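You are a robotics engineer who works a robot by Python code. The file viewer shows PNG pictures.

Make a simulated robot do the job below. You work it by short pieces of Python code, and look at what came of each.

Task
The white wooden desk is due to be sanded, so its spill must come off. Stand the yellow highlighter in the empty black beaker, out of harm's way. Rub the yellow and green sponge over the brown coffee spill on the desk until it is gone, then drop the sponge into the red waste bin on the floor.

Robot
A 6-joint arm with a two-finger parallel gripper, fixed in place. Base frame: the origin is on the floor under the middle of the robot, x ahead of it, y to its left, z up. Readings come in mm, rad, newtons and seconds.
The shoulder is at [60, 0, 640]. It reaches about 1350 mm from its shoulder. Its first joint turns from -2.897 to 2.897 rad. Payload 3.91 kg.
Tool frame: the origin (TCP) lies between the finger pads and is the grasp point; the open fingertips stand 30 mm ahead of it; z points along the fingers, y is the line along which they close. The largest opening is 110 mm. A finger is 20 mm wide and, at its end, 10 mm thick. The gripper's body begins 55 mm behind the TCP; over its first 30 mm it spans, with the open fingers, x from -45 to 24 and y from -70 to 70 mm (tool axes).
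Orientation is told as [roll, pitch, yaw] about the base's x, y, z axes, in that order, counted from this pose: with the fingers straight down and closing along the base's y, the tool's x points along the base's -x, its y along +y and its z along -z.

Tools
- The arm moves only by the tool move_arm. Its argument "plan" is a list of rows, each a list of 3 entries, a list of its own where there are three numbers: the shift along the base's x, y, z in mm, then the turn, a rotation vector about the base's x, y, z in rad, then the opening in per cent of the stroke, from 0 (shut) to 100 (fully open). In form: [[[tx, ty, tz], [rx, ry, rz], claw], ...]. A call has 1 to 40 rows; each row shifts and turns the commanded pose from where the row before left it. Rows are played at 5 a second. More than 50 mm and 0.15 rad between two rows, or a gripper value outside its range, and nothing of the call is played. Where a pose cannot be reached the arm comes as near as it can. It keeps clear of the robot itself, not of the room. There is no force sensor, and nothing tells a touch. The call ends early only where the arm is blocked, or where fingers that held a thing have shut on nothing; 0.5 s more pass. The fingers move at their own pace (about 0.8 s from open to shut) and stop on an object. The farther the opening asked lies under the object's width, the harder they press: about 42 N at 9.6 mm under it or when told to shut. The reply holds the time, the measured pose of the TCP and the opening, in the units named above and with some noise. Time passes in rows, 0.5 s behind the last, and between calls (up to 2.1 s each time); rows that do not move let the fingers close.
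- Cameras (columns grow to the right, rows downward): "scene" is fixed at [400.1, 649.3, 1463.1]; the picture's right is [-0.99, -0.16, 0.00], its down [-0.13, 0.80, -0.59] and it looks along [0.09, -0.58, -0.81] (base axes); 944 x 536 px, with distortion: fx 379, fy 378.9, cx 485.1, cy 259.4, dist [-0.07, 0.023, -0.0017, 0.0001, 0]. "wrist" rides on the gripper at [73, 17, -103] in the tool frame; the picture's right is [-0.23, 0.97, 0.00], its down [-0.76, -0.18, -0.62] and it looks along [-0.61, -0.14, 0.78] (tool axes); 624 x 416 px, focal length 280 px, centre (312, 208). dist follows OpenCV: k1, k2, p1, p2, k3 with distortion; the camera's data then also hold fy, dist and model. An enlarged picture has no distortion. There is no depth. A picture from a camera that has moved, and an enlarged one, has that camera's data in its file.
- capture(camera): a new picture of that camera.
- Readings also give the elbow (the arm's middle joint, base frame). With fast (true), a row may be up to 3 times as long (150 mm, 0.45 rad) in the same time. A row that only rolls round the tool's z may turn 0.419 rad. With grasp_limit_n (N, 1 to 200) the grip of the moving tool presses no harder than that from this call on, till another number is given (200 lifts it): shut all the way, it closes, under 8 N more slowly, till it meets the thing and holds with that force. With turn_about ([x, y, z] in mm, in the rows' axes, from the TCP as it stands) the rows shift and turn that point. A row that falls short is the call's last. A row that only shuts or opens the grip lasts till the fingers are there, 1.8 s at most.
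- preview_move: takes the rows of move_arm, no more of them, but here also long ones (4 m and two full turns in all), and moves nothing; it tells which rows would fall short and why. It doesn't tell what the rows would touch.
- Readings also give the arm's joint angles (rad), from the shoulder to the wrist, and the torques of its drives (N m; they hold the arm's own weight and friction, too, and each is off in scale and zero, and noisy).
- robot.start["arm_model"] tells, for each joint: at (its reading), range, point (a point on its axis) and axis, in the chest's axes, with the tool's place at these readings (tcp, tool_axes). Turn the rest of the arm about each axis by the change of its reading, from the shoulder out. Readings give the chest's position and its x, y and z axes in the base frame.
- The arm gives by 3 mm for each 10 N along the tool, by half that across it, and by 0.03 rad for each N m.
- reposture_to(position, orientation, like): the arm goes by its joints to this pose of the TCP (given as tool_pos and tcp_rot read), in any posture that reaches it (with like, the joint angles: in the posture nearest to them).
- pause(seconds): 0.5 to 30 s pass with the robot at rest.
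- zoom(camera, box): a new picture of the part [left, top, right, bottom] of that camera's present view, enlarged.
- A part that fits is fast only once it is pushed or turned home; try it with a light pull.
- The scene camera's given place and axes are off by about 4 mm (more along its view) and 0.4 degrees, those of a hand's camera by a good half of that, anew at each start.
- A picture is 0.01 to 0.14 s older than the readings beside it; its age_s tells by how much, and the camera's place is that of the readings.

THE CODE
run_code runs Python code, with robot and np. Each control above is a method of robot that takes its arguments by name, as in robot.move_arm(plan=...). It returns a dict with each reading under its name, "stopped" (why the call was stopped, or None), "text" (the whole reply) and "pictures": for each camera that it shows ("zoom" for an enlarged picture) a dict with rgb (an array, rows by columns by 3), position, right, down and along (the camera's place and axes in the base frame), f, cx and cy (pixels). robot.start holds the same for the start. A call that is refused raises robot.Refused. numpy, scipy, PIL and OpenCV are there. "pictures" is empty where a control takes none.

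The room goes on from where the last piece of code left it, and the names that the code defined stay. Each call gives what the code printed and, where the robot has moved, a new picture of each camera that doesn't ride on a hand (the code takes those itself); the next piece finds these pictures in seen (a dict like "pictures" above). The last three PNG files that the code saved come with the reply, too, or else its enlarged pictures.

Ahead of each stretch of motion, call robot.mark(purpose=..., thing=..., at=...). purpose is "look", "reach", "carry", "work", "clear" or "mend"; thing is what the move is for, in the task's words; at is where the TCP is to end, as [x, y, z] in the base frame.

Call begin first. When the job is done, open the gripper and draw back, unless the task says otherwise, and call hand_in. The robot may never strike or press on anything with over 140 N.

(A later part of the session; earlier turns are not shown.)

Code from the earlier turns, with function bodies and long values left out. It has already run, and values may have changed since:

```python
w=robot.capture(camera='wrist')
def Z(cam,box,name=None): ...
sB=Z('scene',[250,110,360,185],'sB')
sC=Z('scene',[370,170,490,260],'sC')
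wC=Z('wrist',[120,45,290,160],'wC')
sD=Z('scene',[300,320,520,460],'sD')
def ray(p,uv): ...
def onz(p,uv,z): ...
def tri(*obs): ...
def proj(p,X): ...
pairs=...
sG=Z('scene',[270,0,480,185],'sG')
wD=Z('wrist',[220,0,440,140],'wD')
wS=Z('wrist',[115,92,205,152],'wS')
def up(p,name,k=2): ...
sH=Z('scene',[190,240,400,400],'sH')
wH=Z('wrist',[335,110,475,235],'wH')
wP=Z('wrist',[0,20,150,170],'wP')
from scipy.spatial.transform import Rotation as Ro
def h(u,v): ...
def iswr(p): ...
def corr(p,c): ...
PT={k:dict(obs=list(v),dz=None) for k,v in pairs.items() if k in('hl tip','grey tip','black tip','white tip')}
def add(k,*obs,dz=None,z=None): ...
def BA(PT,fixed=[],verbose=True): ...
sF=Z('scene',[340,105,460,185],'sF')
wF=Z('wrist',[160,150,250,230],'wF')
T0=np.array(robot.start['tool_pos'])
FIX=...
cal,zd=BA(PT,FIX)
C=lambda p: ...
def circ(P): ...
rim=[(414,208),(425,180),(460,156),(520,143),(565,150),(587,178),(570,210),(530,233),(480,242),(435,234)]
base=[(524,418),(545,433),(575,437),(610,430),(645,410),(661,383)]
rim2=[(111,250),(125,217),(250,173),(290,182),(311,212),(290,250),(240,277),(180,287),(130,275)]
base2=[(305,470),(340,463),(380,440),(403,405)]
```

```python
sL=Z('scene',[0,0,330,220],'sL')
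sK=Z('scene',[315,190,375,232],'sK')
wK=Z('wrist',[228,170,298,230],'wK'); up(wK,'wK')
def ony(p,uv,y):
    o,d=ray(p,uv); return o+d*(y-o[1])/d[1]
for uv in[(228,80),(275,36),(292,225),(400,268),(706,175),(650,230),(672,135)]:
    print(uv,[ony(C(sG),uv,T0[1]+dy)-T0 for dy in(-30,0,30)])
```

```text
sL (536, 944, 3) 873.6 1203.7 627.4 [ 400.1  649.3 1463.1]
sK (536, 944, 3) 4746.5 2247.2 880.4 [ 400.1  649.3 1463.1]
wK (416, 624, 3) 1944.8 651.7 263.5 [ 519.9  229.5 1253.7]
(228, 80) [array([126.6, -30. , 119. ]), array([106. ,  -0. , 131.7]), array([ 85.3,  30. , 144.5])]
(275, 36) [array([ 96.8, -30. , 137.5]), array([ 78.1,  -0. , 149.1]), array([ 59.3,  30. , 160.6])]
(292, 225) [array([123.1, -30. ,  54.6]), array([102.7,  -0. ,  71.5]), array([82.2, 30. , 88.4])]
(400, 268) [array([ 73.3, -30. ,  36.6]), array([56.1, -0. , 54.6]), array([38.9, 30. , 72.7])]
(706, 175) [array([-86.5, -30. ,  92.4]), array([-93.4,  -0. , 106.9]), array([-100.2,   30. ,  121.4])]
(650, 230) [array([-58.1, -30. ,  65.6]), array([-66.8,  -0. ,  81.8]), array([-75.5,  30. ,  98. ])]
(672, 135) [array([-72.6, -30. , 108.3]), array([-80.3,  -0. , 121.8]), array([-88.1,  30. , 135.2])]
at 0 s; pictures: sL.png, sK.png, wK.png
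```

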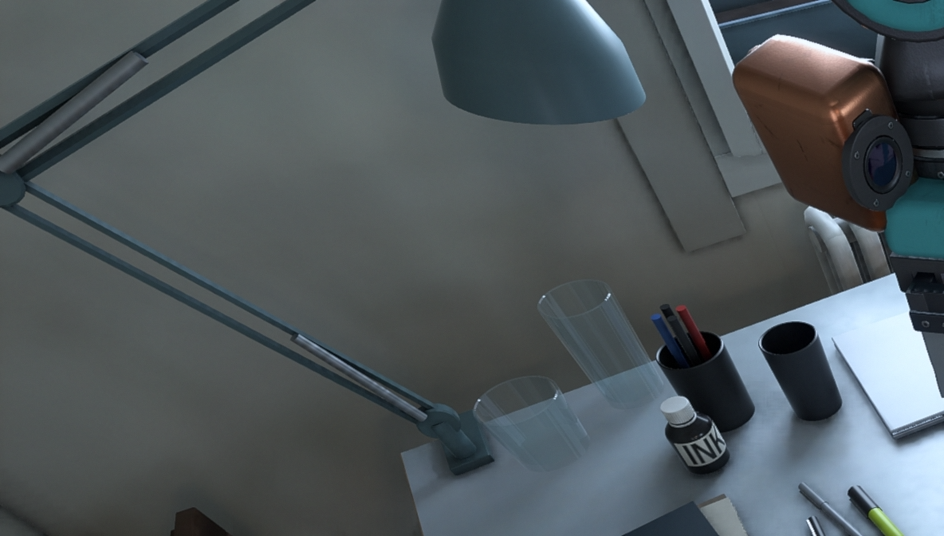

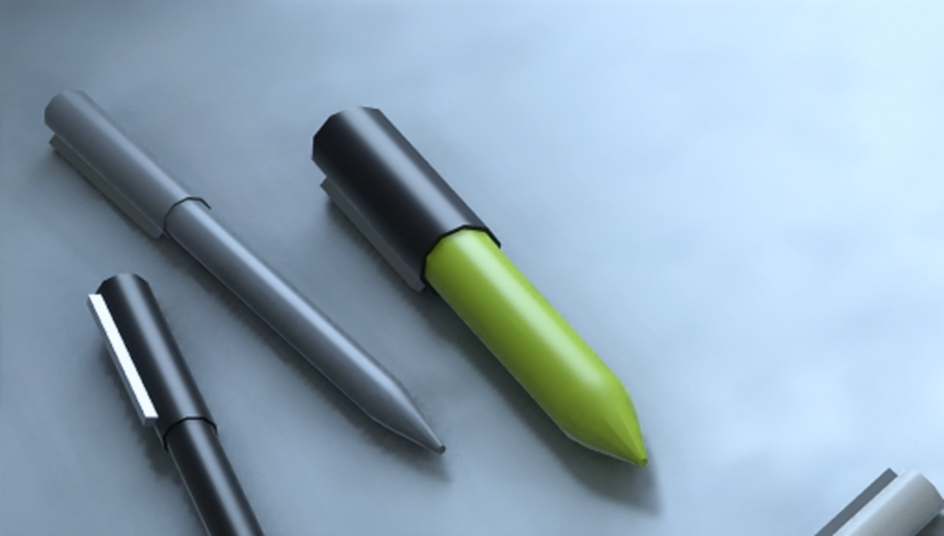

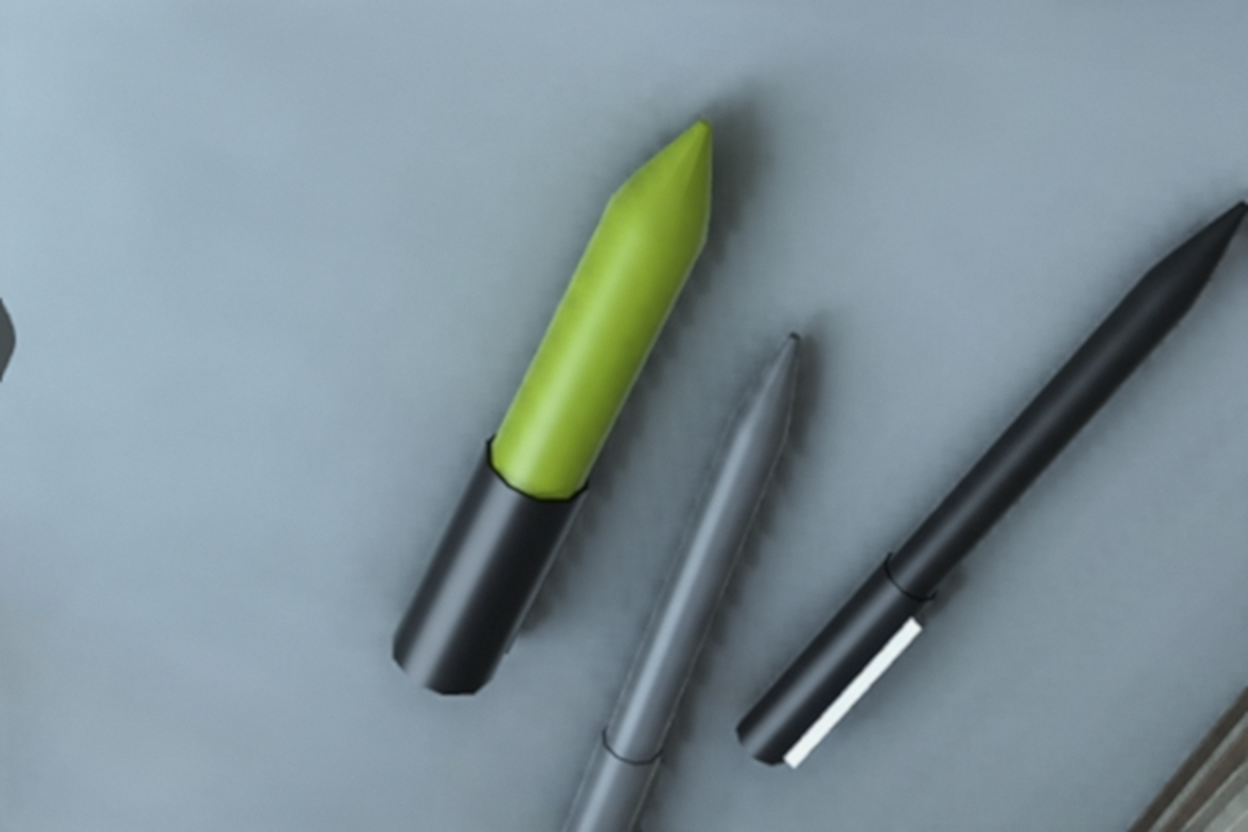

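```python
cL=C(sL)
for n,uv in dict(lampbase=(470,462),c1=(455,475),c2=(495,461),deskcorner=(401,454),deskback=(895,274),ink=(708,460),glass1=(635,385),glass2=(550,440),lap=(897,440)).items(): print(n,onz(cL,uv,zd))
o,d=ray(cL,(545,95))
for t in range(800,1400,100): X=o+d*t; print(t,X,'dia~',round(200/873.6*((X-o)@cL['along'])*0.85))
print('front edge',onz(C(sH),(181,522),zd),onz(C(sH),(943,85),zd),onz(C(sC),(943,321),zd))
rs=[(280,310),(295,235),(340,175),(400,135),(465,121),(540,140),(590,190),(609,270),(595,335),(550,400),(490,441),(430,454),(360,440),(300,390)]
rw=[(273,150),(285,88),(320,35),(365,4),(470,8),(515,60),(530,125),(515,190),(475,243),(430,274),(390,281)]
for z in(240,260,280,300,320): print(z,circ([onz(C(sD),u,z) for u in rs]),circ([onz(C(wD),u,z) for u in rw]))
tip=tri((C(sK),(644,462)),(C(wK),h(705,123)))[0]; cap=tri((C(sK),(344,139)),(C(wK),h(438,662)))[0]; print(tip,cap)
R0=np.diag([-1.,1,-1])
def Rt(pitch,yaw,roll=0): return Ro.from_euler('xyz',[roll,pitch,yaw],degrees=True)
u=(cap-tip);u[2]=0;L=np.linalg.norm(u);u/=L;yaw=np.degrees(np.arctan2(u[1],u[0]));print(L,yaw)
Rg=Rt(20,yaw); zt=Rg.apply([0,0,-1])
tipc=tip+u*103; tipc[2]=zd+2+10*np.sin(np.radians(20)); Pg=tipc-30*zt; print(Pg)
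Ppre=Pg+[0,0,65]
Rp=Rt(-65,yaw); Pp=np.array([1017.5,-157.7,zd+110])-Rp.apply([0,0,-27])
r=robot.preview_move(plan=[[list(Ppre-T0),list(Rg.as_rotvec()),30],[[0,0,-65],[0,0,0],30],[[0,0,65],[0,0,0],0],[list(Pp+[0,0,120]-Ppre),list((Rp*Rg.inv()).as_rotvec()),0],[[0,0,-120],[0,0,0],0]])
print(r['text'])
```

```text
lampbase [1391.8    2.5  739.5]
c1 [1395.3   25.5  739.5]
c2 [1363.    -3.5  739.5]
deskcorner [1484.2    1.8  739.5]
deskback [1025.3 -453.9  739.5]
ink [1108.7  -42.4  739.5]
glass1 [1270.8 -161.1  739.5]
glass2 [1318.9  -47.6  739.5]
lap [ 895.2 -109.5  739.5]
800 [ 919.6   95.2 1213.6] dia~ 112
900 [ 984.8   26.4 1181.7] dia~ 126
1000 [1049.9  -42.5 1149.8] dia~ 140
1100 [1115.1 -111.3 1117.9] dia~ 154
1200 [1180.2 -180.1 1086. ] dia~ 168
1300 [1245.4 -249.  1054.1] dia~ 182
front edge [963.6 525.4 739.5] [593.1 155.1 739.5] [435.1  -3.1 739.5]
240 (array([723.7, 329.2]), np.float64(142.5), np.float64(0.63)) (array([721.5, 342.3]), np.float64(143.5), np.float64(0.84))
260 (array([718.4, 334.3]), np.float64(140.2), np.float64(0.62)) (array([717.5, 340.1]), np.float64(140.7), np.float64(0.83))
280 (array([713.1, 339.5]), np.float64(137.9), np.float64(0.61)) (array([713.6, 337.9]), np.float64(137.8), np.float64(0.81))
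300 (array([707.8, 344.7]), np.float64(135.5), np.float64(0.6)) (array([709.6, 335.7]), np.float64(135.0), np.float64(0.79))
320 (array([702.6, 349.8]), np.float64(133.2), np.float64(0.59)) (array([705.6, 333.5]), np.float64(132.2), np.float64(0.78))
[814.8  66.9 746.8] [911.2 -13.8 743.9]
125.75632500570954 -39.89990334036348
[901.7  -5.7 773.1]
every row is in reach
at 0 s; pictures: scene
```

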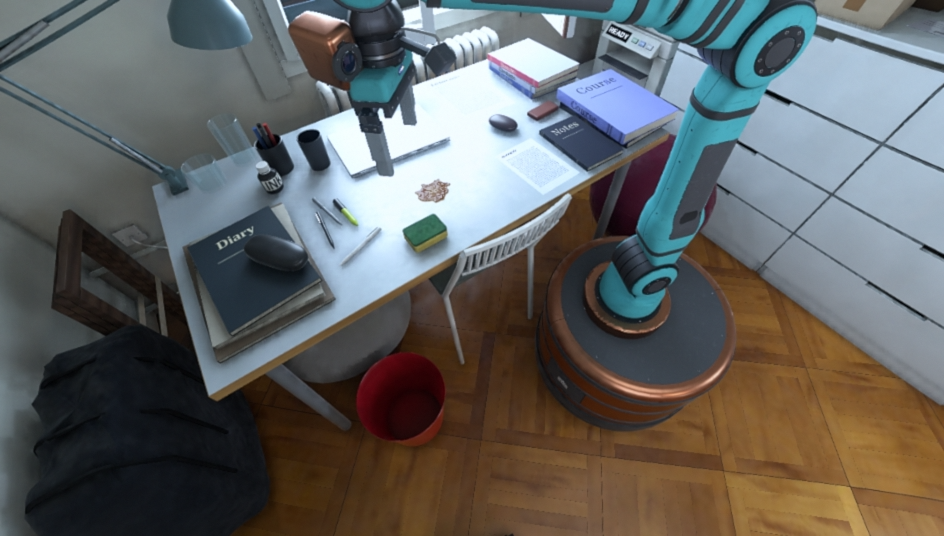

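```python
from scipy.interpolate import CubicSpline, PchipInterpolator
st=dict(P=T0.copy(),R=Ro.identity(),g=100.)
def rows_from(poses):
    P,R=st['P'],st['R'];rows=[]
    for p,r,g in poses:
        rows.append([[float(v) for v in p-P],[float(v) for v in (r*R.inv()).as_rotvec()],float(g)]);P,R=p,r
    return rows
def play(poses,**kw):
    for i in range(0,len(poses),40):
        part=poses[i:i+40]; r=robot.move_arm(plan=rows_from(part),**kw)
        st.update(P=np.array(part[-1][0]),R=part[-1][1],g=part[-1][2])
        if r['stopped']: break
    print(r['text']); print('cmd',st['P'],np.round(st['R'].as_euler('xyz'),3).tolist(),'stopped',r['stopped']); return r
def ease(n,a=0.3):
    t=np.linspace(0,1,2001); v=np.minimum(1,np.minimum(t,1-t)/a); v=np.sin(v*np.pi/2); s_=np.cumsum(v); s_=(s_-s_[0])/(s_[-1]-s_[0])
    return np.interp(np.arange(1,n+1)/n,t,s_)
def line(P,R=None,g=None,v=42,w=0.12,frm=None):
    P0,R0_,g0=frm if frm else (st['P'],st['R'],st['g'])
    R=R0_ if R is None else R; g=g0 if g is None else g; P=np.array(P,float)
    rv=(R*R0_.inv()).as_rotvec(); n=max(2,int(np.ceil(1.3*max(np.linalg.norm(P-P0)/v,np.linalg.norm(rv)/w))))
    return [(P0+(P-P0)*e,Ro.from_rotvec(rv*e)*R0_,g0+(g-g0)*min(1,e*1.3)) for e in ease(n)]
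Ppre=Pg+[0,0,50]
robot.mark(purpose='reach',thing='yellow highlighter',at=[float(v) for v in Pg])
r1=play(line(Ppre,Rg,28))
w1=robot.capture(camera='wrist')['pictures']['wrist']; up(w1,'w1')
s1=Z('scene',[260,130,420,250],'s1')
```

```text
time: 4.6
tool_pos: [903.1, -6.8, 822.7]
tcp_rot: [0.001, 0.346, -0.692]
finger_gap: 30.8
joint angles: [0.056, 0.555, 0.0, 1.281, 0.202, 1.583, 0.609]
joint torques: [0.14, -57.27, -0.17, -20.55, 0.24, 0.38, -0.12]
elbow: [410.7, -17.4, 1118.8]
joints allow a turn about the tool's z of: [2.269, -3.491]
chest position: [64.5, 0.1, 639.5]
chest axes: [[1.0, 0.0, -0.0055], [0.0, 1.0, 0.0002], [0.0055, -0.0002, 1.0]]
cmd [901.7  -5.7 823.1] [0.0, 0.349, -0.696] stopped None
s1 (536, 944, 3) 1644.3 1116.0 576.3 [ 400.1  649.3 1463.1]
at 5 s; pictures: scene, w1.png, s1.png
```

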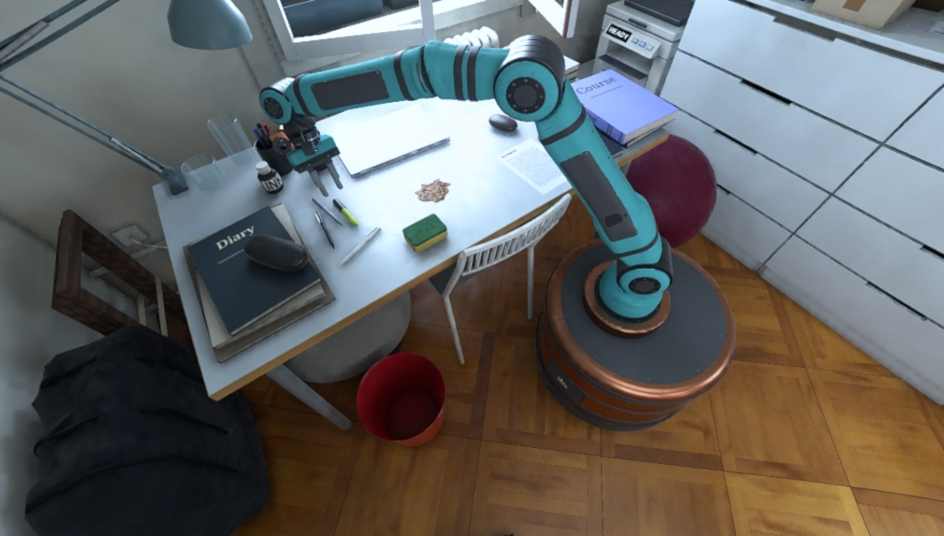

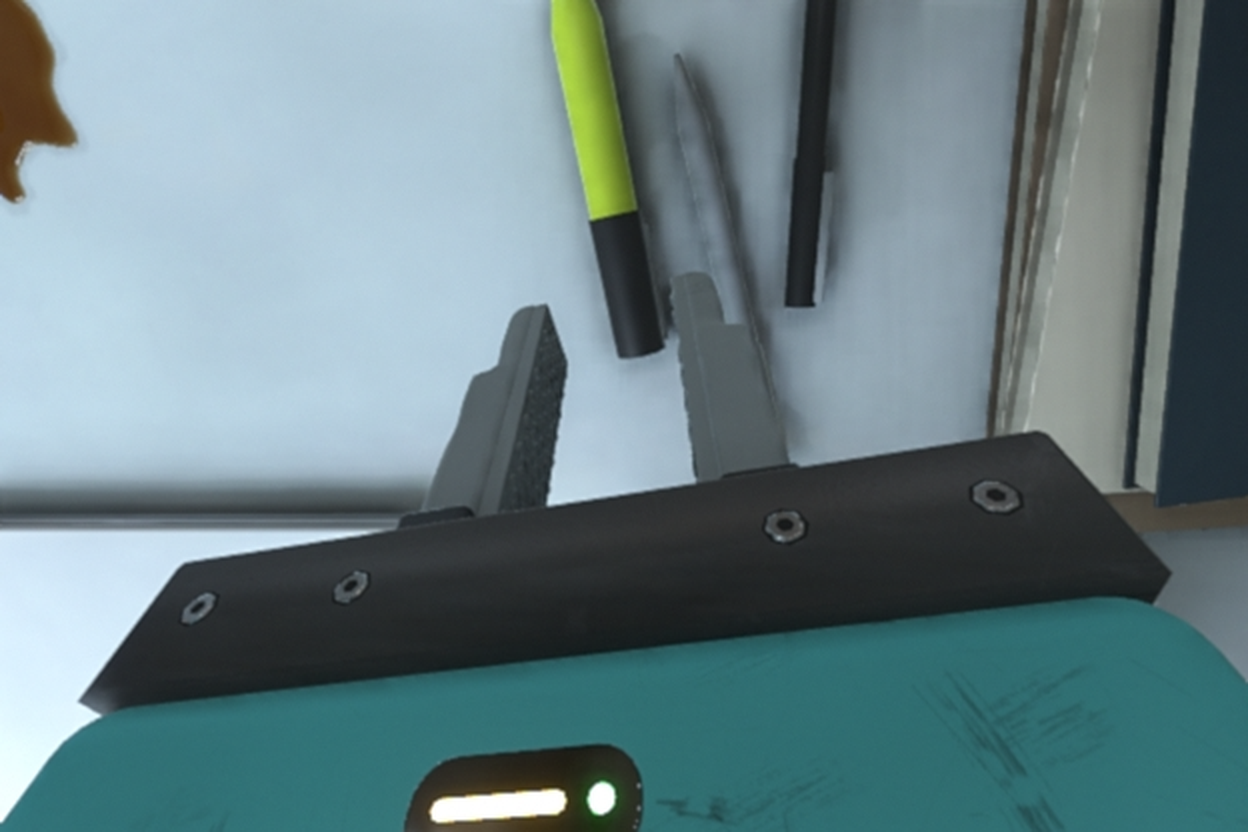

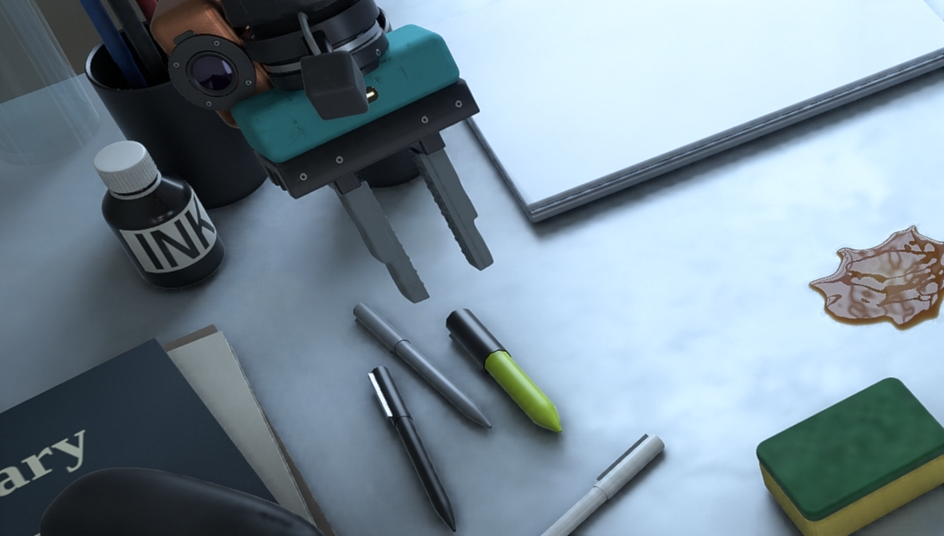

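```python
w1z=Z('wrist',[200,0,470,180]); 
PT['grey tip']['obs']=[(sK,(444,452)),(wK,h(796,335)),(w1,h(677,54))]
PT['sa']['obs']=PT['sa']['obs'][:2]+[(w1,h(76,143))]
PT['sb']['obs']=PT['sb']['obs'][:2]+[(w1,h(16,203))]
add('clip1',(sK,(92,295)),(wK,h(790,765)),(w1,h(819,303)))
add('clip2',(sK,(152,418)),(wK,h(917,622)),(w1,h(830,172)))
def toolpt(r,q): return np.array(r['tool_pos'])+Ro.from_euler('xyz',r['tcp_rot']).apply(R0@np.array(q,float))
cal,zd=BA(PT,FIX)
for q in[(9,15.4,30),(9,-15.4,30),(-9,-15.4,30)]: print(q,proj(C(s1),toolpt(r1,q)),proj(C(w1),toolpt(r1,q))*2+.5)
for uv in[(640,353),(613,215),(577,30)]:
    X=onz(C(w1),h(*uv),zd+8.5);print(X,(X-tip)@u,(X-tip)@np.array([-u[1],u[0],0]))
up(w1z,'w1z')
```

```text
None (416, 624, 3) 648.3 258.8 480.7 [888.1  29.2 942.9]
cost 9.518057818808103 zd 739.4287940534704 +- 1.2836937146190175 scene [ 2.9 -5.1 -1.8] [ 3.7  1.1 10.7] wrist [0.7 0.1 0.4] [-2.2  0.1 -5.4]
hl tip [815.1  66.9 748.1] [array([0.2, 0.1]), array([0. , 0.1])]
grey tip [859.4  67.2 744.3] [array([-2.5, -0.5]), array([ 0.4, -0.3]), array([-0.4,  0.1])]
black tip [850.7 143.5 744.6] [array([0., 0.]), array([0., 0.])]
white tip [818.5 191.6 746.1] [array([-0.2, -0.1]), array([-0. , -0.1])]
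sa [707.6 -80.3 739.7] [array([-0.9,  0.2]), array([0.2, 0.5]), array([-0.5, -0.1])]
sb [ 696.8 -113.3  740.1] [array([-0.5,  1. ]), array([-1.7,  0.2]), array([ 1. , -0.8])]
sc [ 652.8 -143.6  739.9] [array([1. , 0.8]), array([-0. ,  0.3])]
sd [ 616.  -128.2  739.9] [array([-0. ,  0.3]), array([-0.,  0.])]
se [640.1 -49.  739.9] [array([-1.5,  0.8]), array([-0.3, -0.2])]
sf [620.3 -64.  739.9] [array([-0.1, -0.3]), array([ 0. , -0.1])]
sg [ 623.2 -114.1  740. ] [array([-1.1,  1.6]), array([-0.4, -0. ])]
paper [ 509.  -262.5  739.9] [array([-0.9, -0.4]), array([-0. , -0.4])]
paper2 [ 629.1 -424.9  739.9] [array([ 1.1, -0. ]), array([0.2, 0.4])]
book [795.1 277.3 739.9] [array([-0.1, -0.1]), array([-0. , -0.1])]
diary1 [829.2 248.8 779.8] [array([-0., -0.]), array([-0., -0.])]
diary2 [962.9 407.9 779.3] [array([-0.1, -0.1]), array([-0. , -0.1])]
book2 [994.2 436.7 763.6] [array([0., 0.]), array([0., 0.])]
lap1 [ 657.8 -324.5  750.7] [array([ 0.5, -0.1]), array([0.1, 0.1])]
foot [579.8 106.5   4.4] [array([0.7, 0.1]), array([0.1, 0.3])]
clip1 [944.1  39.9 749.3] [array([ 0.9, -1.8]), array([ 0.4, -0.5]), array([0.2, 0.1])]
clip2 [918.2  70.7 749. ] [array([-0.3, -0.6]), array([0.6, 0.1]), array([-0.2,  0. ])]
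fix [ 2.6 -0.5]
fix [ 5.2 -2.6]
fix [2.9 2.6]
fix [2.9 1.3]
(9, 15.4, 30) [429.6 294.9] [669.2 287.1]
(9, -15.4, 30) [477.2 270.2] [552.6 311.4]
(-9, -15.4, 30) [466.4 263.1] [572.  367.7]
[908.5 -11.3 747.9] 122.11766645462792 0.10986739207534915
[872.8  19.  747.9] 75.2348614951833 0.4894859459807959
[832.4  53.4 747.9] 22.167130097665513 0.9767419651797862
at 5 s; pictures: w1z.png
```

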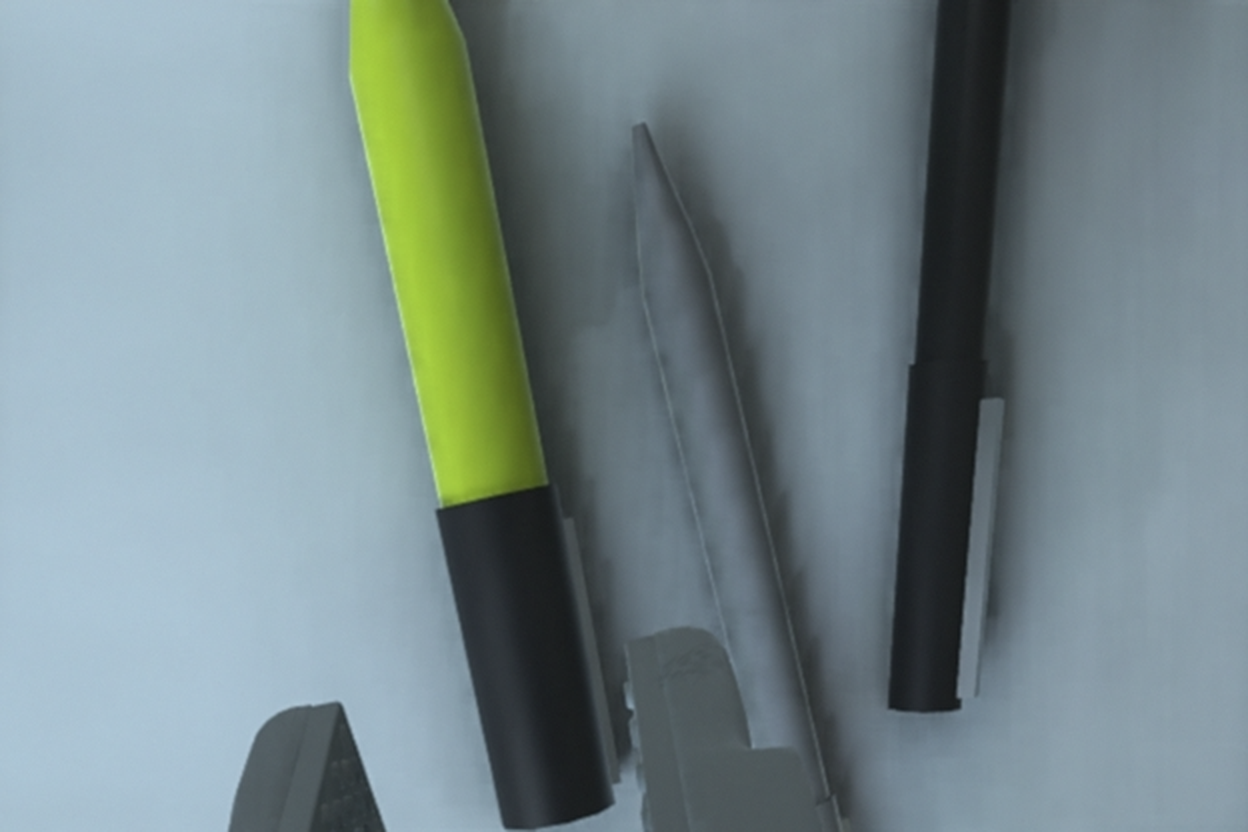

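```python
Pg2=Pg+[-0.5,0.5,0.3]
ps=line(Pg2,v=16); ps+=[(Pg2,Rg,28),(Pg2,Rg,0)]
r2=play(ps,grasp_limit_n=25)
w2=robot.capture(camera='wrist')['pictures']['wrist']; up(w2,'w2')
s2=Z('scene',[280,150,400,250],'s2')
```

```text
time: 6.9
tool_pos: [900.8, -7.0, 774.0]
tcp_rot: [0.001, 0.348, -0.692]
finger_gap: 16.2
joint angles: [0.058, 0.572, 0.0, 1.342, 0.204, 1.506, 0.593]
joint torques: [0.31, -57.42, -0.19, -19.86, 0.15, 0.29, -0.13]
elbow: [420.7, -21.5, 1111.1]
joints allow a turn about the tool's z of: [2.269, -3.491]
chest position: [64.6, 0.2, 639.5]
chest axes: [[1.0, 0.0, -0.0056], [0.0, 1.0, 0.0002], [0.0056, -0.0002, 1.0]]
cmd [901.2  -5.2 773.4] [0.0, 0.349, -0.696] stopped None
s2 (536, 944, 3) 1982.8 1244.6 584.6 [ 400.1  649.3 1463.1]
at 7 s; pictures: scene, w2.png, s2.png
```

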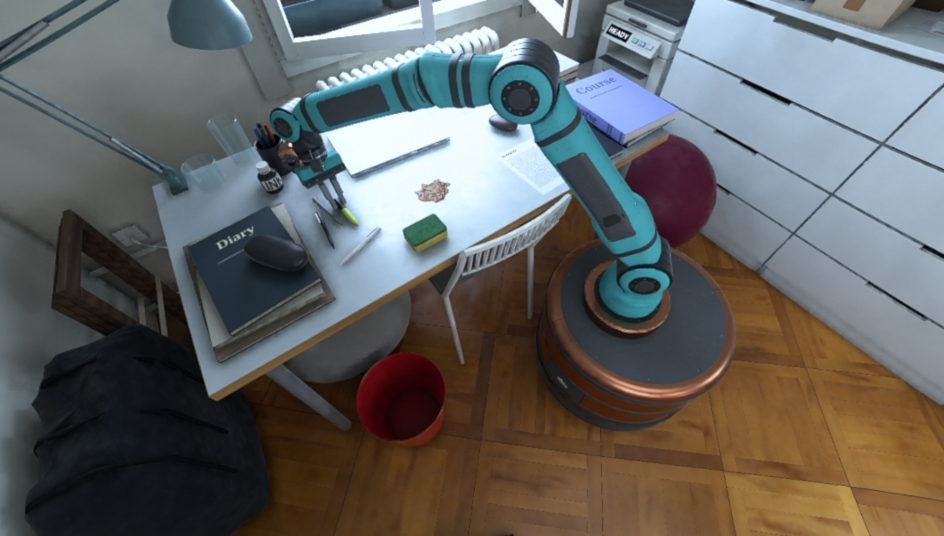

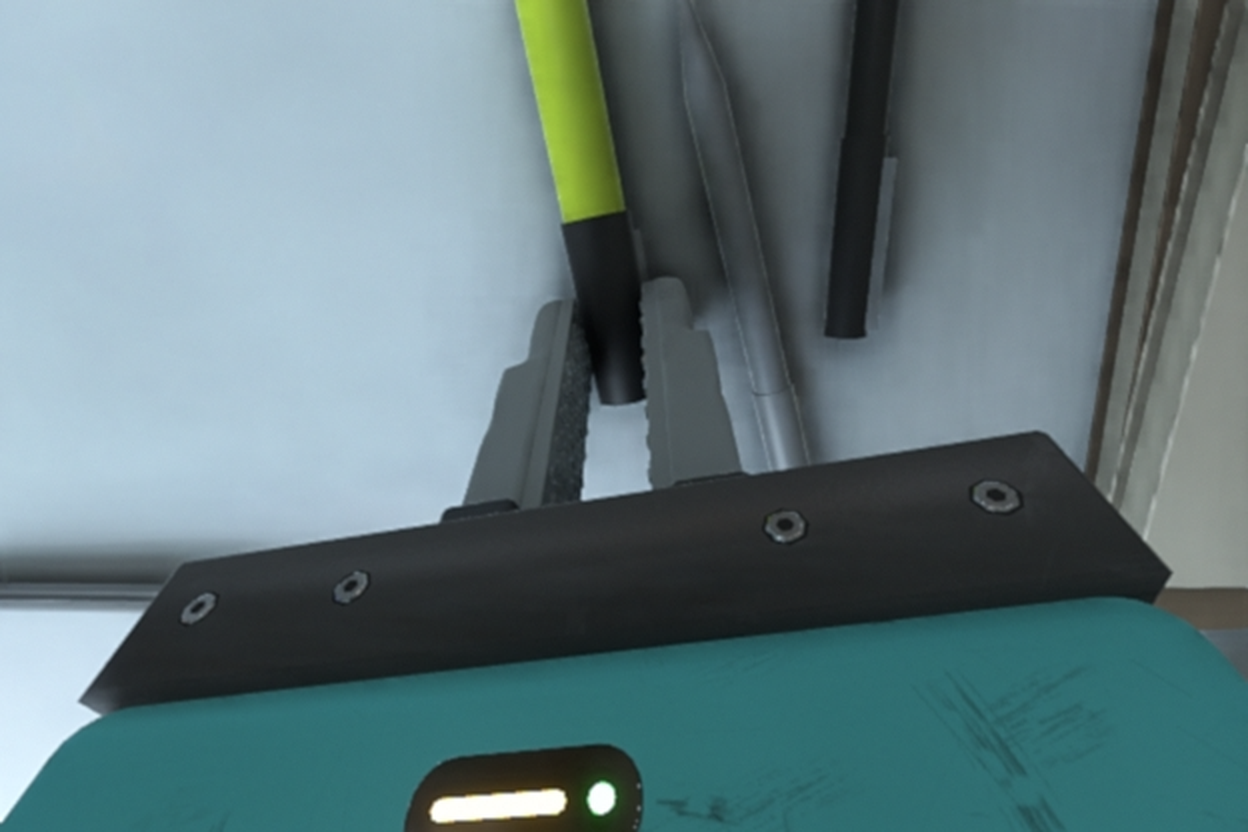

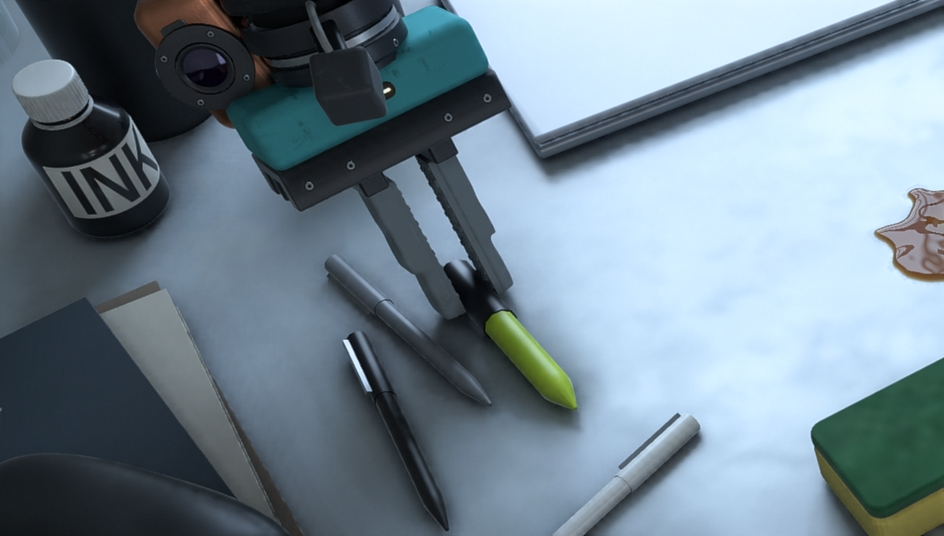

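```python
tipW=onz(C(s2),(575,408),747.8); print(tipW)
tipT=Rg.inv().apply(tipW-st['P']); print('tip offset',tipT)
B=circ([onz(C(sB),uv,zd+100) for uv in rim]); print(B,circ([onz(C(sB),uv,zd) for uv in base])); Bc=B[0]
def bez(ctrl,n=400):
    from math import comb
    t=np.linspace(0,1,n)[:,None];m=len(ctrl)-1
    X=sum(comb(m,i)*t**i*(1-t)**(m-i)*np.array(c,float) for i,c in enumerate(ctrl))
    s_=np.r_[0,np.cumsum(np.linalg.norm(np.diff(X,axis=0),axis=1))]
    return (lambda e:np.array([np.interp(e*s_[-1],s_,X[:,k]) for k in range(3)])),s_[-1]
def ramp(e,a,b):
    x=np.clip((e-a)/(b-a),0,1); return 0.5*x+0.5*x*x*(3-2*x)
Rp=Rt(-65,yaw)
Pab=np.array([Bc[0],Bc[1],zd+122])-5*u-Rp.apply(tipT)
f,Ln=bez([st['P'],st['P']+[0,0,150],Pab-u*110+[0,0,15],Pab]); print(Pab,Ln)
ps=[(f(e),Rt(20-85*ramp(e,0.06,1.0),yaw),0) for e in ease(22)]
for p,r,g in ps: print(p,'tip',p+r.apply(tipT),'wrist',p+r.apply([0,0,205]),'hous',p+r.apply([95,0,140]))
rows=rows_from(ps); print(max(np.linalg.norm(r[0]) for r in rows),max(np.linalg.norm(r[1]) for r in rows))
print(robot.preview_move(plan=rows)['text'])
```

```text
[815.9  65.8 747.8]
tip offset [-95.5  -0.2 -62. ]
(array([1020. , -159.9]), np.float64(33.3), np.float64(0.37)) (array([1019.7, -159.1]), np.float64(29.8), np.float64(0.12))
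[1004.1 -146.4  974.2] 313.00812691973846
[901.2  -5.2 775.6] tip [815.9  65.8 750. ] wrist [954.9 -50.2 968.2] hous [1006.4  -93.2  874.6]
[901.2  -5.3 781.9] tip [815.9  65.7 756.3] wrist [955.  -50.3 974.6] hous [1006.4  -93.3  881. ]
[901.3  -5.6 792.1] tip [816.   65.4 766.5] wrist [955.  -50.6 984.8] hous [1006.5  -93.6  891.2]
[901.5  -6.4 805.5] tip [817.1  63.9 775.7] wrist [ 949.6  -46.6 1000.7] hous [1003.7  -91.9  909.8]
[901.9  -7.9 821.4] tip [818.9  61.2 785.4] wrist [ 941.5  -41.  1019.8] hous [999.5 -89.5 933. ]
[902.8 -10.3 838.7] tip [822.   56.9 794.9] wrist [ 931.   -33.9 1040.4] hous [993.7 -86.4 959.4]
[904.  -13.9 856.5] tip [826.6  50.6 803.6] wrist [ 918.5  -26.  1060.6] hous [986.5 -82.8 987.2]
[905.8 -18.5 874. ] tip [832.7  42.4 811.5] wrist [ 905.   -17.8 1079. ] hous [ 978.1  -79.  1014.5]
[908.3 -24.4 891. ] tip [840.6  32.  818.9] wrist [ 891.    -9.9 1094.8] hous [ 968.9  -75.1 1040.7]
[911.6 -31.6 907.4] tip [850.4  19.3 826. ] wrist [ 877.2   -2.8 1107.4] hous [ 959.2  -71.4 1064.8]
[916.  -40.2 922.8] tip [862.2   4.4 832.9] wrist [ 864.4    2.9 1116.5] hous [ 949.6  -68.4 1086.2]
[921.6 -50.3 936.9] tip [876.  -12.5 839.6] wrist [ 853.3    6.7 1121.6] hous [ 940.6  -66.3 1104.2]
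[928.5 -61.7 949.2] tip [891.7 -31.3 845.8] wrist [ 844.7    8.4 1122.6] hous [ 932.9  -65.4 1118.3]
[936.9 -74.2 959.3] tip [909.1 -51.3 851.4] wrist [ 838.9    7.7 1119.7] hous [ 927.   -65.9 1128. ]
[946.7 -87.4 967.1] tip [927.8 -71.9 855.9] wrist [ 836.3    4.9 1113.1] hous [ 923.3  -67.8 1133.5]
[ 957.7 -100.8  972.4] tip [947.2 -92.3 859.4] wrist [ 837.     0.1 1103.7] hous [ 921.9  -70.9 1135. ]
[ 969.3 -113.7  975.3] tip [ 966.2 -111.3  861.5] wrist [ 840.4   -5.9 1092.7] hous [ 923.   -75.  1133.3]
[ 980.4 -125.   976.2] tip [ 983.3 -127.7  862.5] wrist [ 845.7  -12.3 1081.9] hous [ 926.   -79.5 1129.8]
[ 990.2 -134.2  976. ] tip [ 997.4 -140.5  862.5] wrist [ 851.6  -18.3 1072.8] hous [ 929.9  -83.8 1125.8]
[ 997.7 -140.9  975.2] tip [1007.7 -149.6  862.1] wrist [ 856.8  -23.1 1066.1] hous [ 933.8  -87.5 1122.4]
[1002.5 -145.   974.5] tip [1014.  -154.9  861.6] wrist [ 860.3  -26.2 1062.1] hous [ 936.6  -89.9 1120.2]
[1004.1 -146.4  974.2] tip [1016.1 -156.7  861.4] wrist [ 861.6  -27.2 1060.8] hous [ 937.6  -90.8 1119.4]
18.190258734096794 0.11458612771220329
every row is in reach
at 7 s; pictures: scene
```

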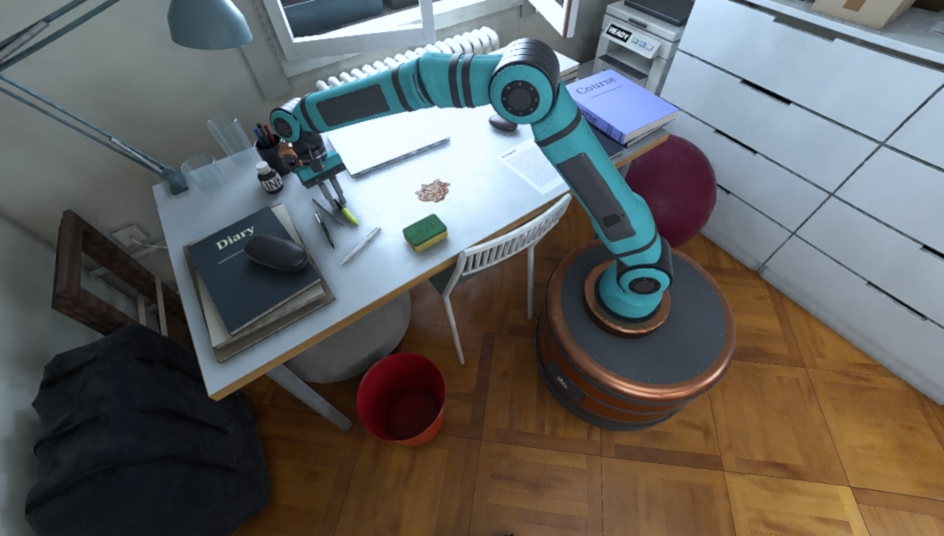

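```python
robot.mark(purpose='carry',thing='yellow highlighter',at=[float(v) for v in Pab-[0,0,113]])
r3=play(ps)
w3=robot.capture(camera='wrist')['pictures']['wrist']; up(w3,'w3')
s3=Z('scene',[220,60,400,190],'s3')
print(proj(C(s3),st['P']+Rp.apply(tipT)))
```

```text
time: 11.7
tool_pos: [1003.2, -145.3, 975.1]
tcp_rot: [-0.005, -1.133, -0.692]
finger_gap: 16.2
joint angles: [0.035, 0.372, 0.0, 1.484, -1.223, 0.632, 1.464]
joint torques: [0.08, -48.64, -0.1, -21.79, -0.72, -0.22, -0.01]
elbow: [318.8, -12.8, 1174.2]
joints allow a turn about the tool's z of: [1.571, -4.363]
chest position: [64.1, 0.2, 639.6]
chest axes: [[1.0, 0.0, -0.0049], [0.0, 1.0, 0.0002], [0.0049, -0.0002, 1.0]]
cmd [1004.1 -146.4  974.2] [-0.0, -1.134, -0.696] stopped None
s3 (536, 944, 3) 1475.6 1176.5 807.3 [ 400.1  649.3 1463.1]
[465.5 293.7]
at 12 s; pictures: scene, w3.png, s3.png
```

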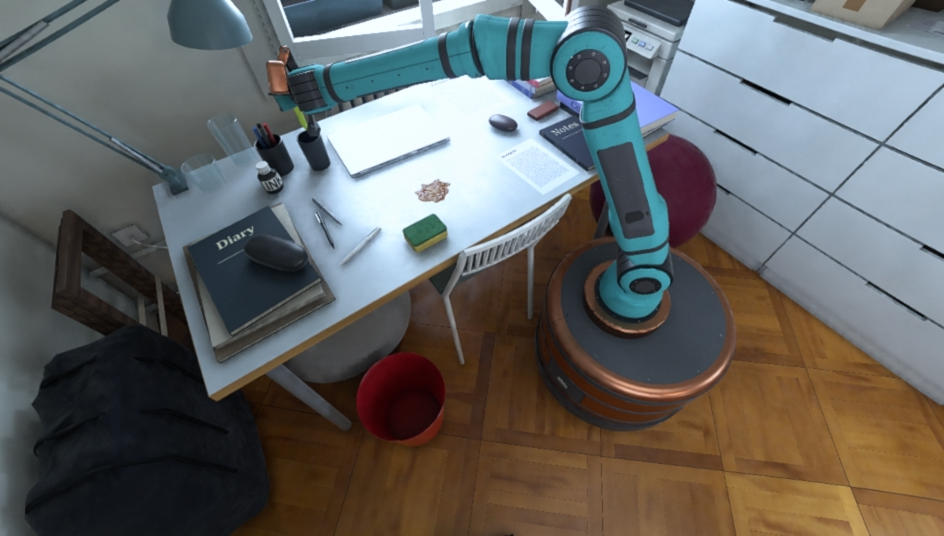

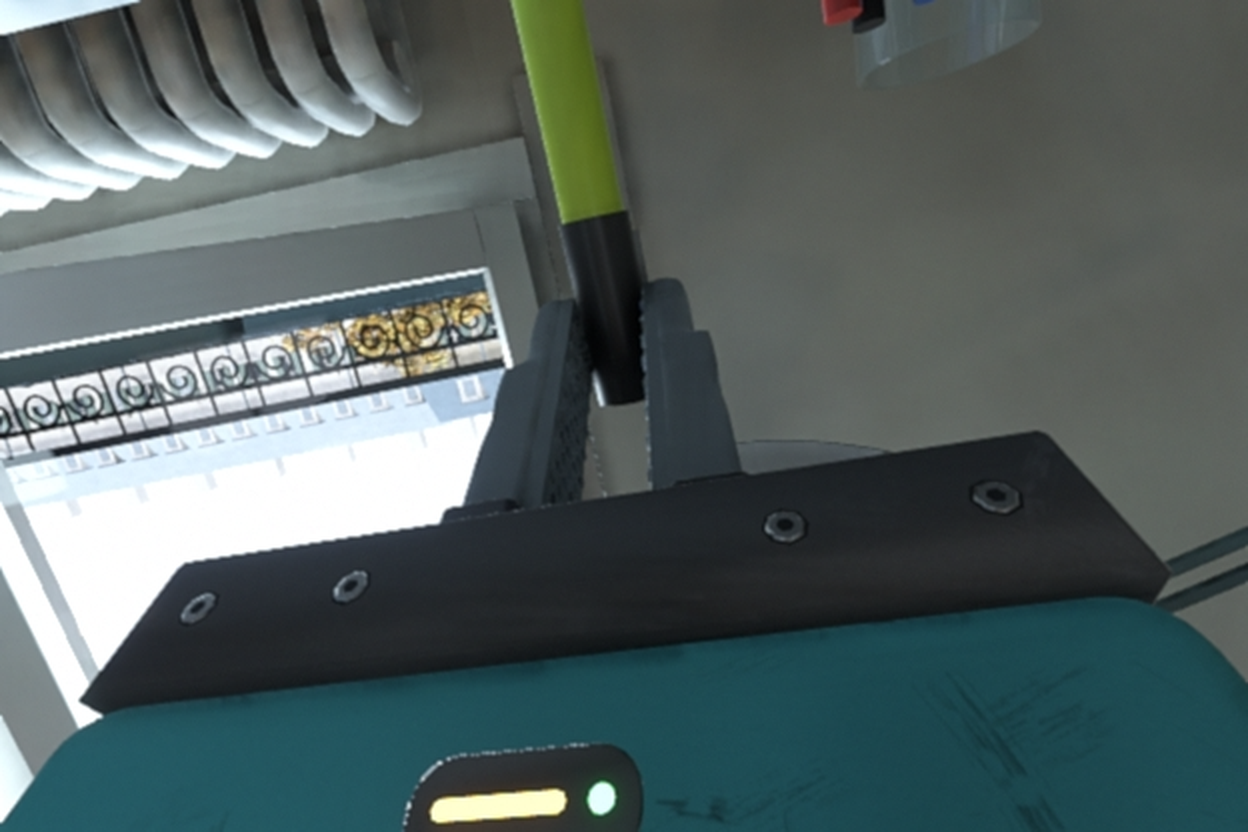

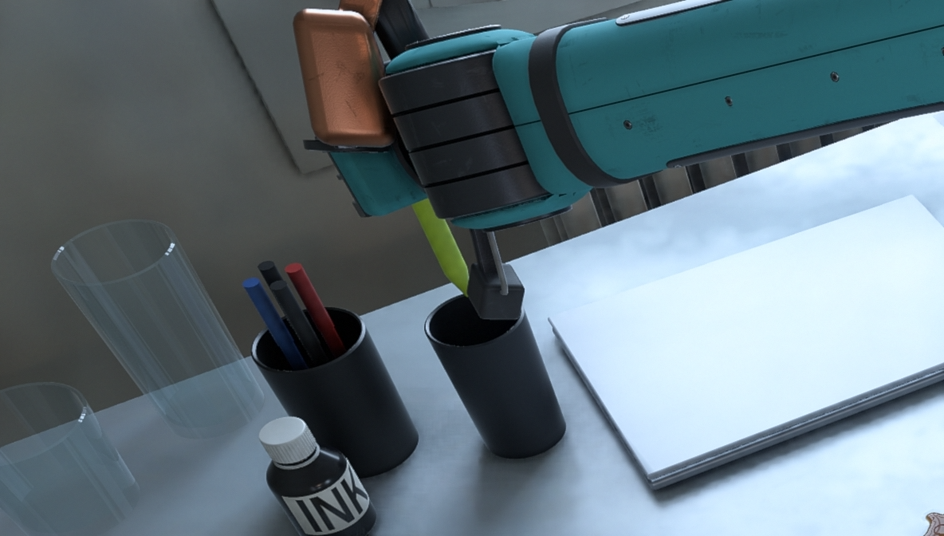

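```python
print(tri((C(s3),(294,268)),(C(w3),h(841,17))))
r4=play(line(Pab-[0,0,113],v=20))
w4=robot.capture(camera='wrist')['pictures']['wrist']; up(w4,'w4')
s4=Z('scene',[220,60,400,190],'s4')
```

```text
(array([1120.3, -137.4,  884.1]), [0.1, 0.1])
time: 13.6
tool_pos: [1003.8, -147.2, 862.2]
tcp_rot: [-0.003, -1.133, -0.692]
finger_gap: 16.2
joint angles: [0.035, 0.428, 0.0, 1.614, -1.487, 0.59, 1.784]
joint torques: [-0.23, -51.09, -0.23, -20.59, -0.61, 0.3, -0.09]
elbow: [347.1, -11.9, 1159.8]
joints allow a turn about the tool's z of: [1.222, -4.712]
chest position: [64.3, 0.2, 639.6]
chest axes: [[1.0, 0.0, -0.0051], [0.0, 1.0, 0.0002], [0.0051, -0.0002, 1.0]]
cmd [1004.1 -146.4  861.2] [-0.0, -1.134, -0.696] stopped None
s4 (536, 944, 3) 1475.6 1176.5 807.3 [ 400.1  649.3 1463.1]
at 14 s; pictures: scene, w4.png, s4.png
```

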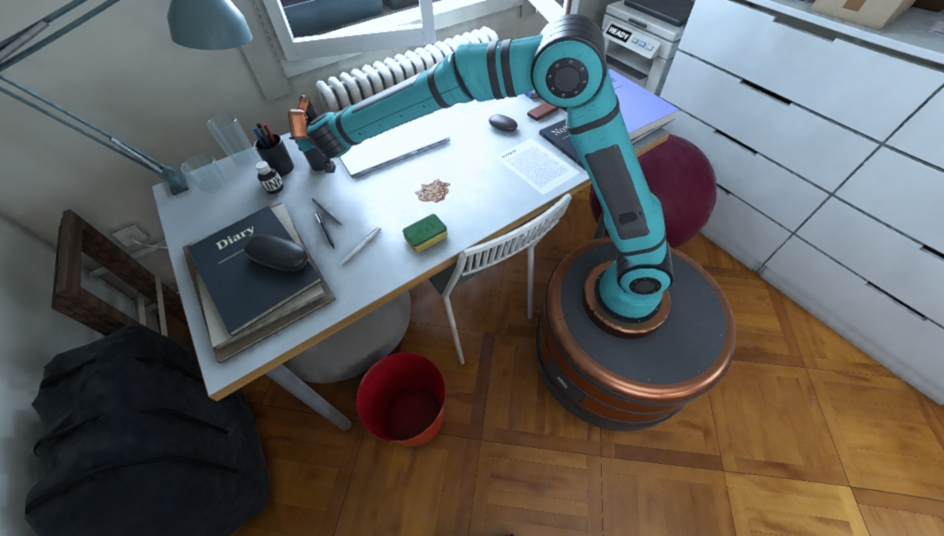

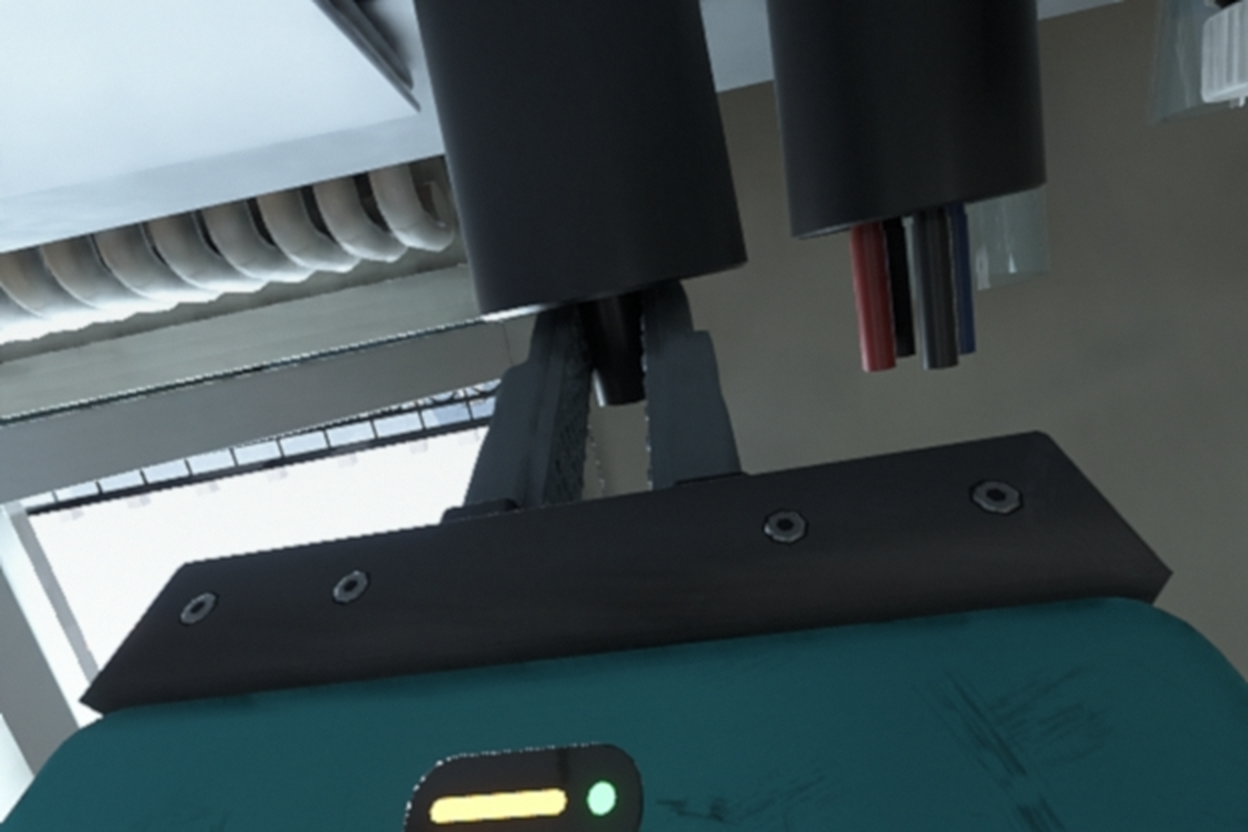

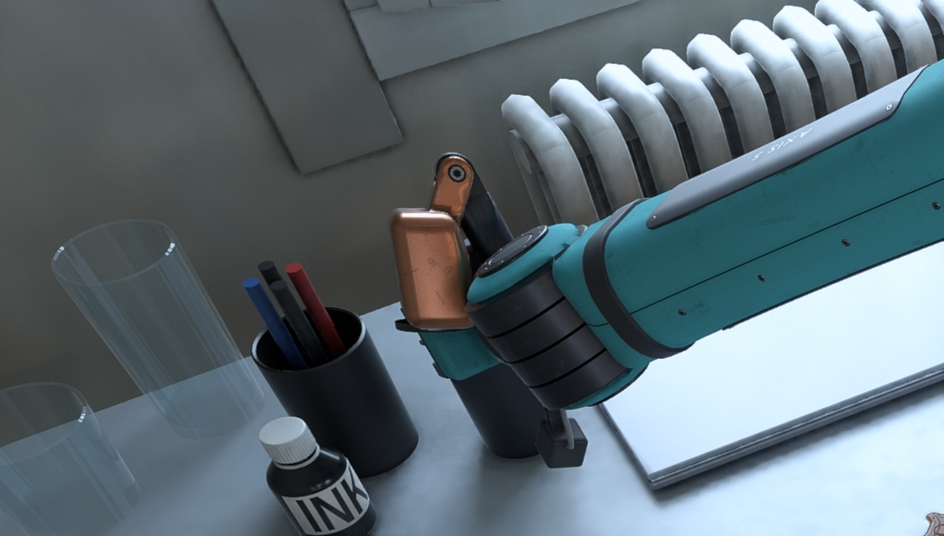

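```python
import cv2
a=np.array([1,1,0])/2**.5; b=np.array([1,-1,0])/2**.5
def contour(p,fn):
    m=fn(p['rgb'].astype(int)).astype(np.uint8); m=cv2.morphologyEx(m,cv2.MORPH_OPEN,np.ones((3,3),np.uint8))
    cs,_=cv2.findContours(m,cv2.RETR_EXTERNAL,cv2.CHAIN_APPROX_NONE); return max(cs,key=cv2.contourArea)[:,0]
green=lambda I:(I[...,1]>I[...,0]*1.5)&(I[...,1]>I[...,2]*1.15)
for z in(766,769,772):
  for p in(sC,wC):
    X=np.array([onz(C(p),uv,z) for uv in contour(p,green)]); print(z,cv2.minAreaRect(X[:,:2].astype(np.float32)))
SP=np.array([onz(C(wS),uv,zd) for uv in contour(wS,lambda I:I[...,0]>I[...,2]-5)])
print('spill a',(SP@a).min(),(SP@a).max(),'b',(SP@b).min(),(SP@b).max())
print('chair',tri((C(sC),(672,477)),(C(wD),(72,33))))
```

```text
766 ((637.2655639648438, 68.66641235351562), (94.53594970703125, 67.47978210449219), 44.795711517333984)
766 ((637.4161376953125, 69.55049133300781), (94.59286499023438, 64.94088745117188), 44.876792907714844)
769 ((636.2412109375, 71.13426208496094), (94.13168334960938, 67.19123840332031), 44.795711517333984)
769 ((636.696044921875, 70.53858947753906), (94.01078796386719, 64.54124450683594), 44.87676239013672)
772 ((635.2167358398438, 73.60216522216797), (93.72747802734375, 66.90269470214844), 44.79570388793945)
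772 ((635.975830078125, 71.52658081054688), (93.42866516113281, 64.1416244506836), 44.87675094604492)
spill a 344.41017877742837 447.48324772853385 b 483.7888179625436 573.750830341677
chair (array([528.3, 133.4, 786.8]), [0.1, 0.1])
at 14 s; pictures: none, as the robot has not moved
```

```python
Pback=st['P']+Rp.apply([0,0,75])
robot.mark(purpose='clear',thing='yellow highlighter',at=[float(v) for v in Pback])
ps=[(st['P'],Rp,26)]+line(Pback,Rp,26,v=25,frm=(st['P'],Rp,26))
r5=play(ps)
w5=robot.capture(camera='wrist')['pictures']['wrist']; up(w5,'w5')
```

```text
time: 15.4
tool_pos: [952.8, -103.3, 894.0]
tcp_rot: [-0.004, -1.132, -0.688]
finger_gap: 28.4
joint angles: [-0.021, 0.328, 0.0, 1.703, -1.45, 0.642, 1.772]
joint torques: [0.14, -46.07, -0.15, -20.53, -0.72, 0.18, -0.03]
elbow: [293.6, 5.0, 1184.4]
joints allow a turn about the tool's z of: [1.222, -4.712]
chest position: [64.0, 0.3, 639.6]
chest axes: [[1.0, -0.0001, -0.0046], [0.0001, 1.0, 0.0], [0.0046, 0.0, 1.0]]
cmd [ 952.  -102.8  892.9] [-0.0, -1.134, -0.696] stopped None
at 15 s; pictures: scene, w5.png
```

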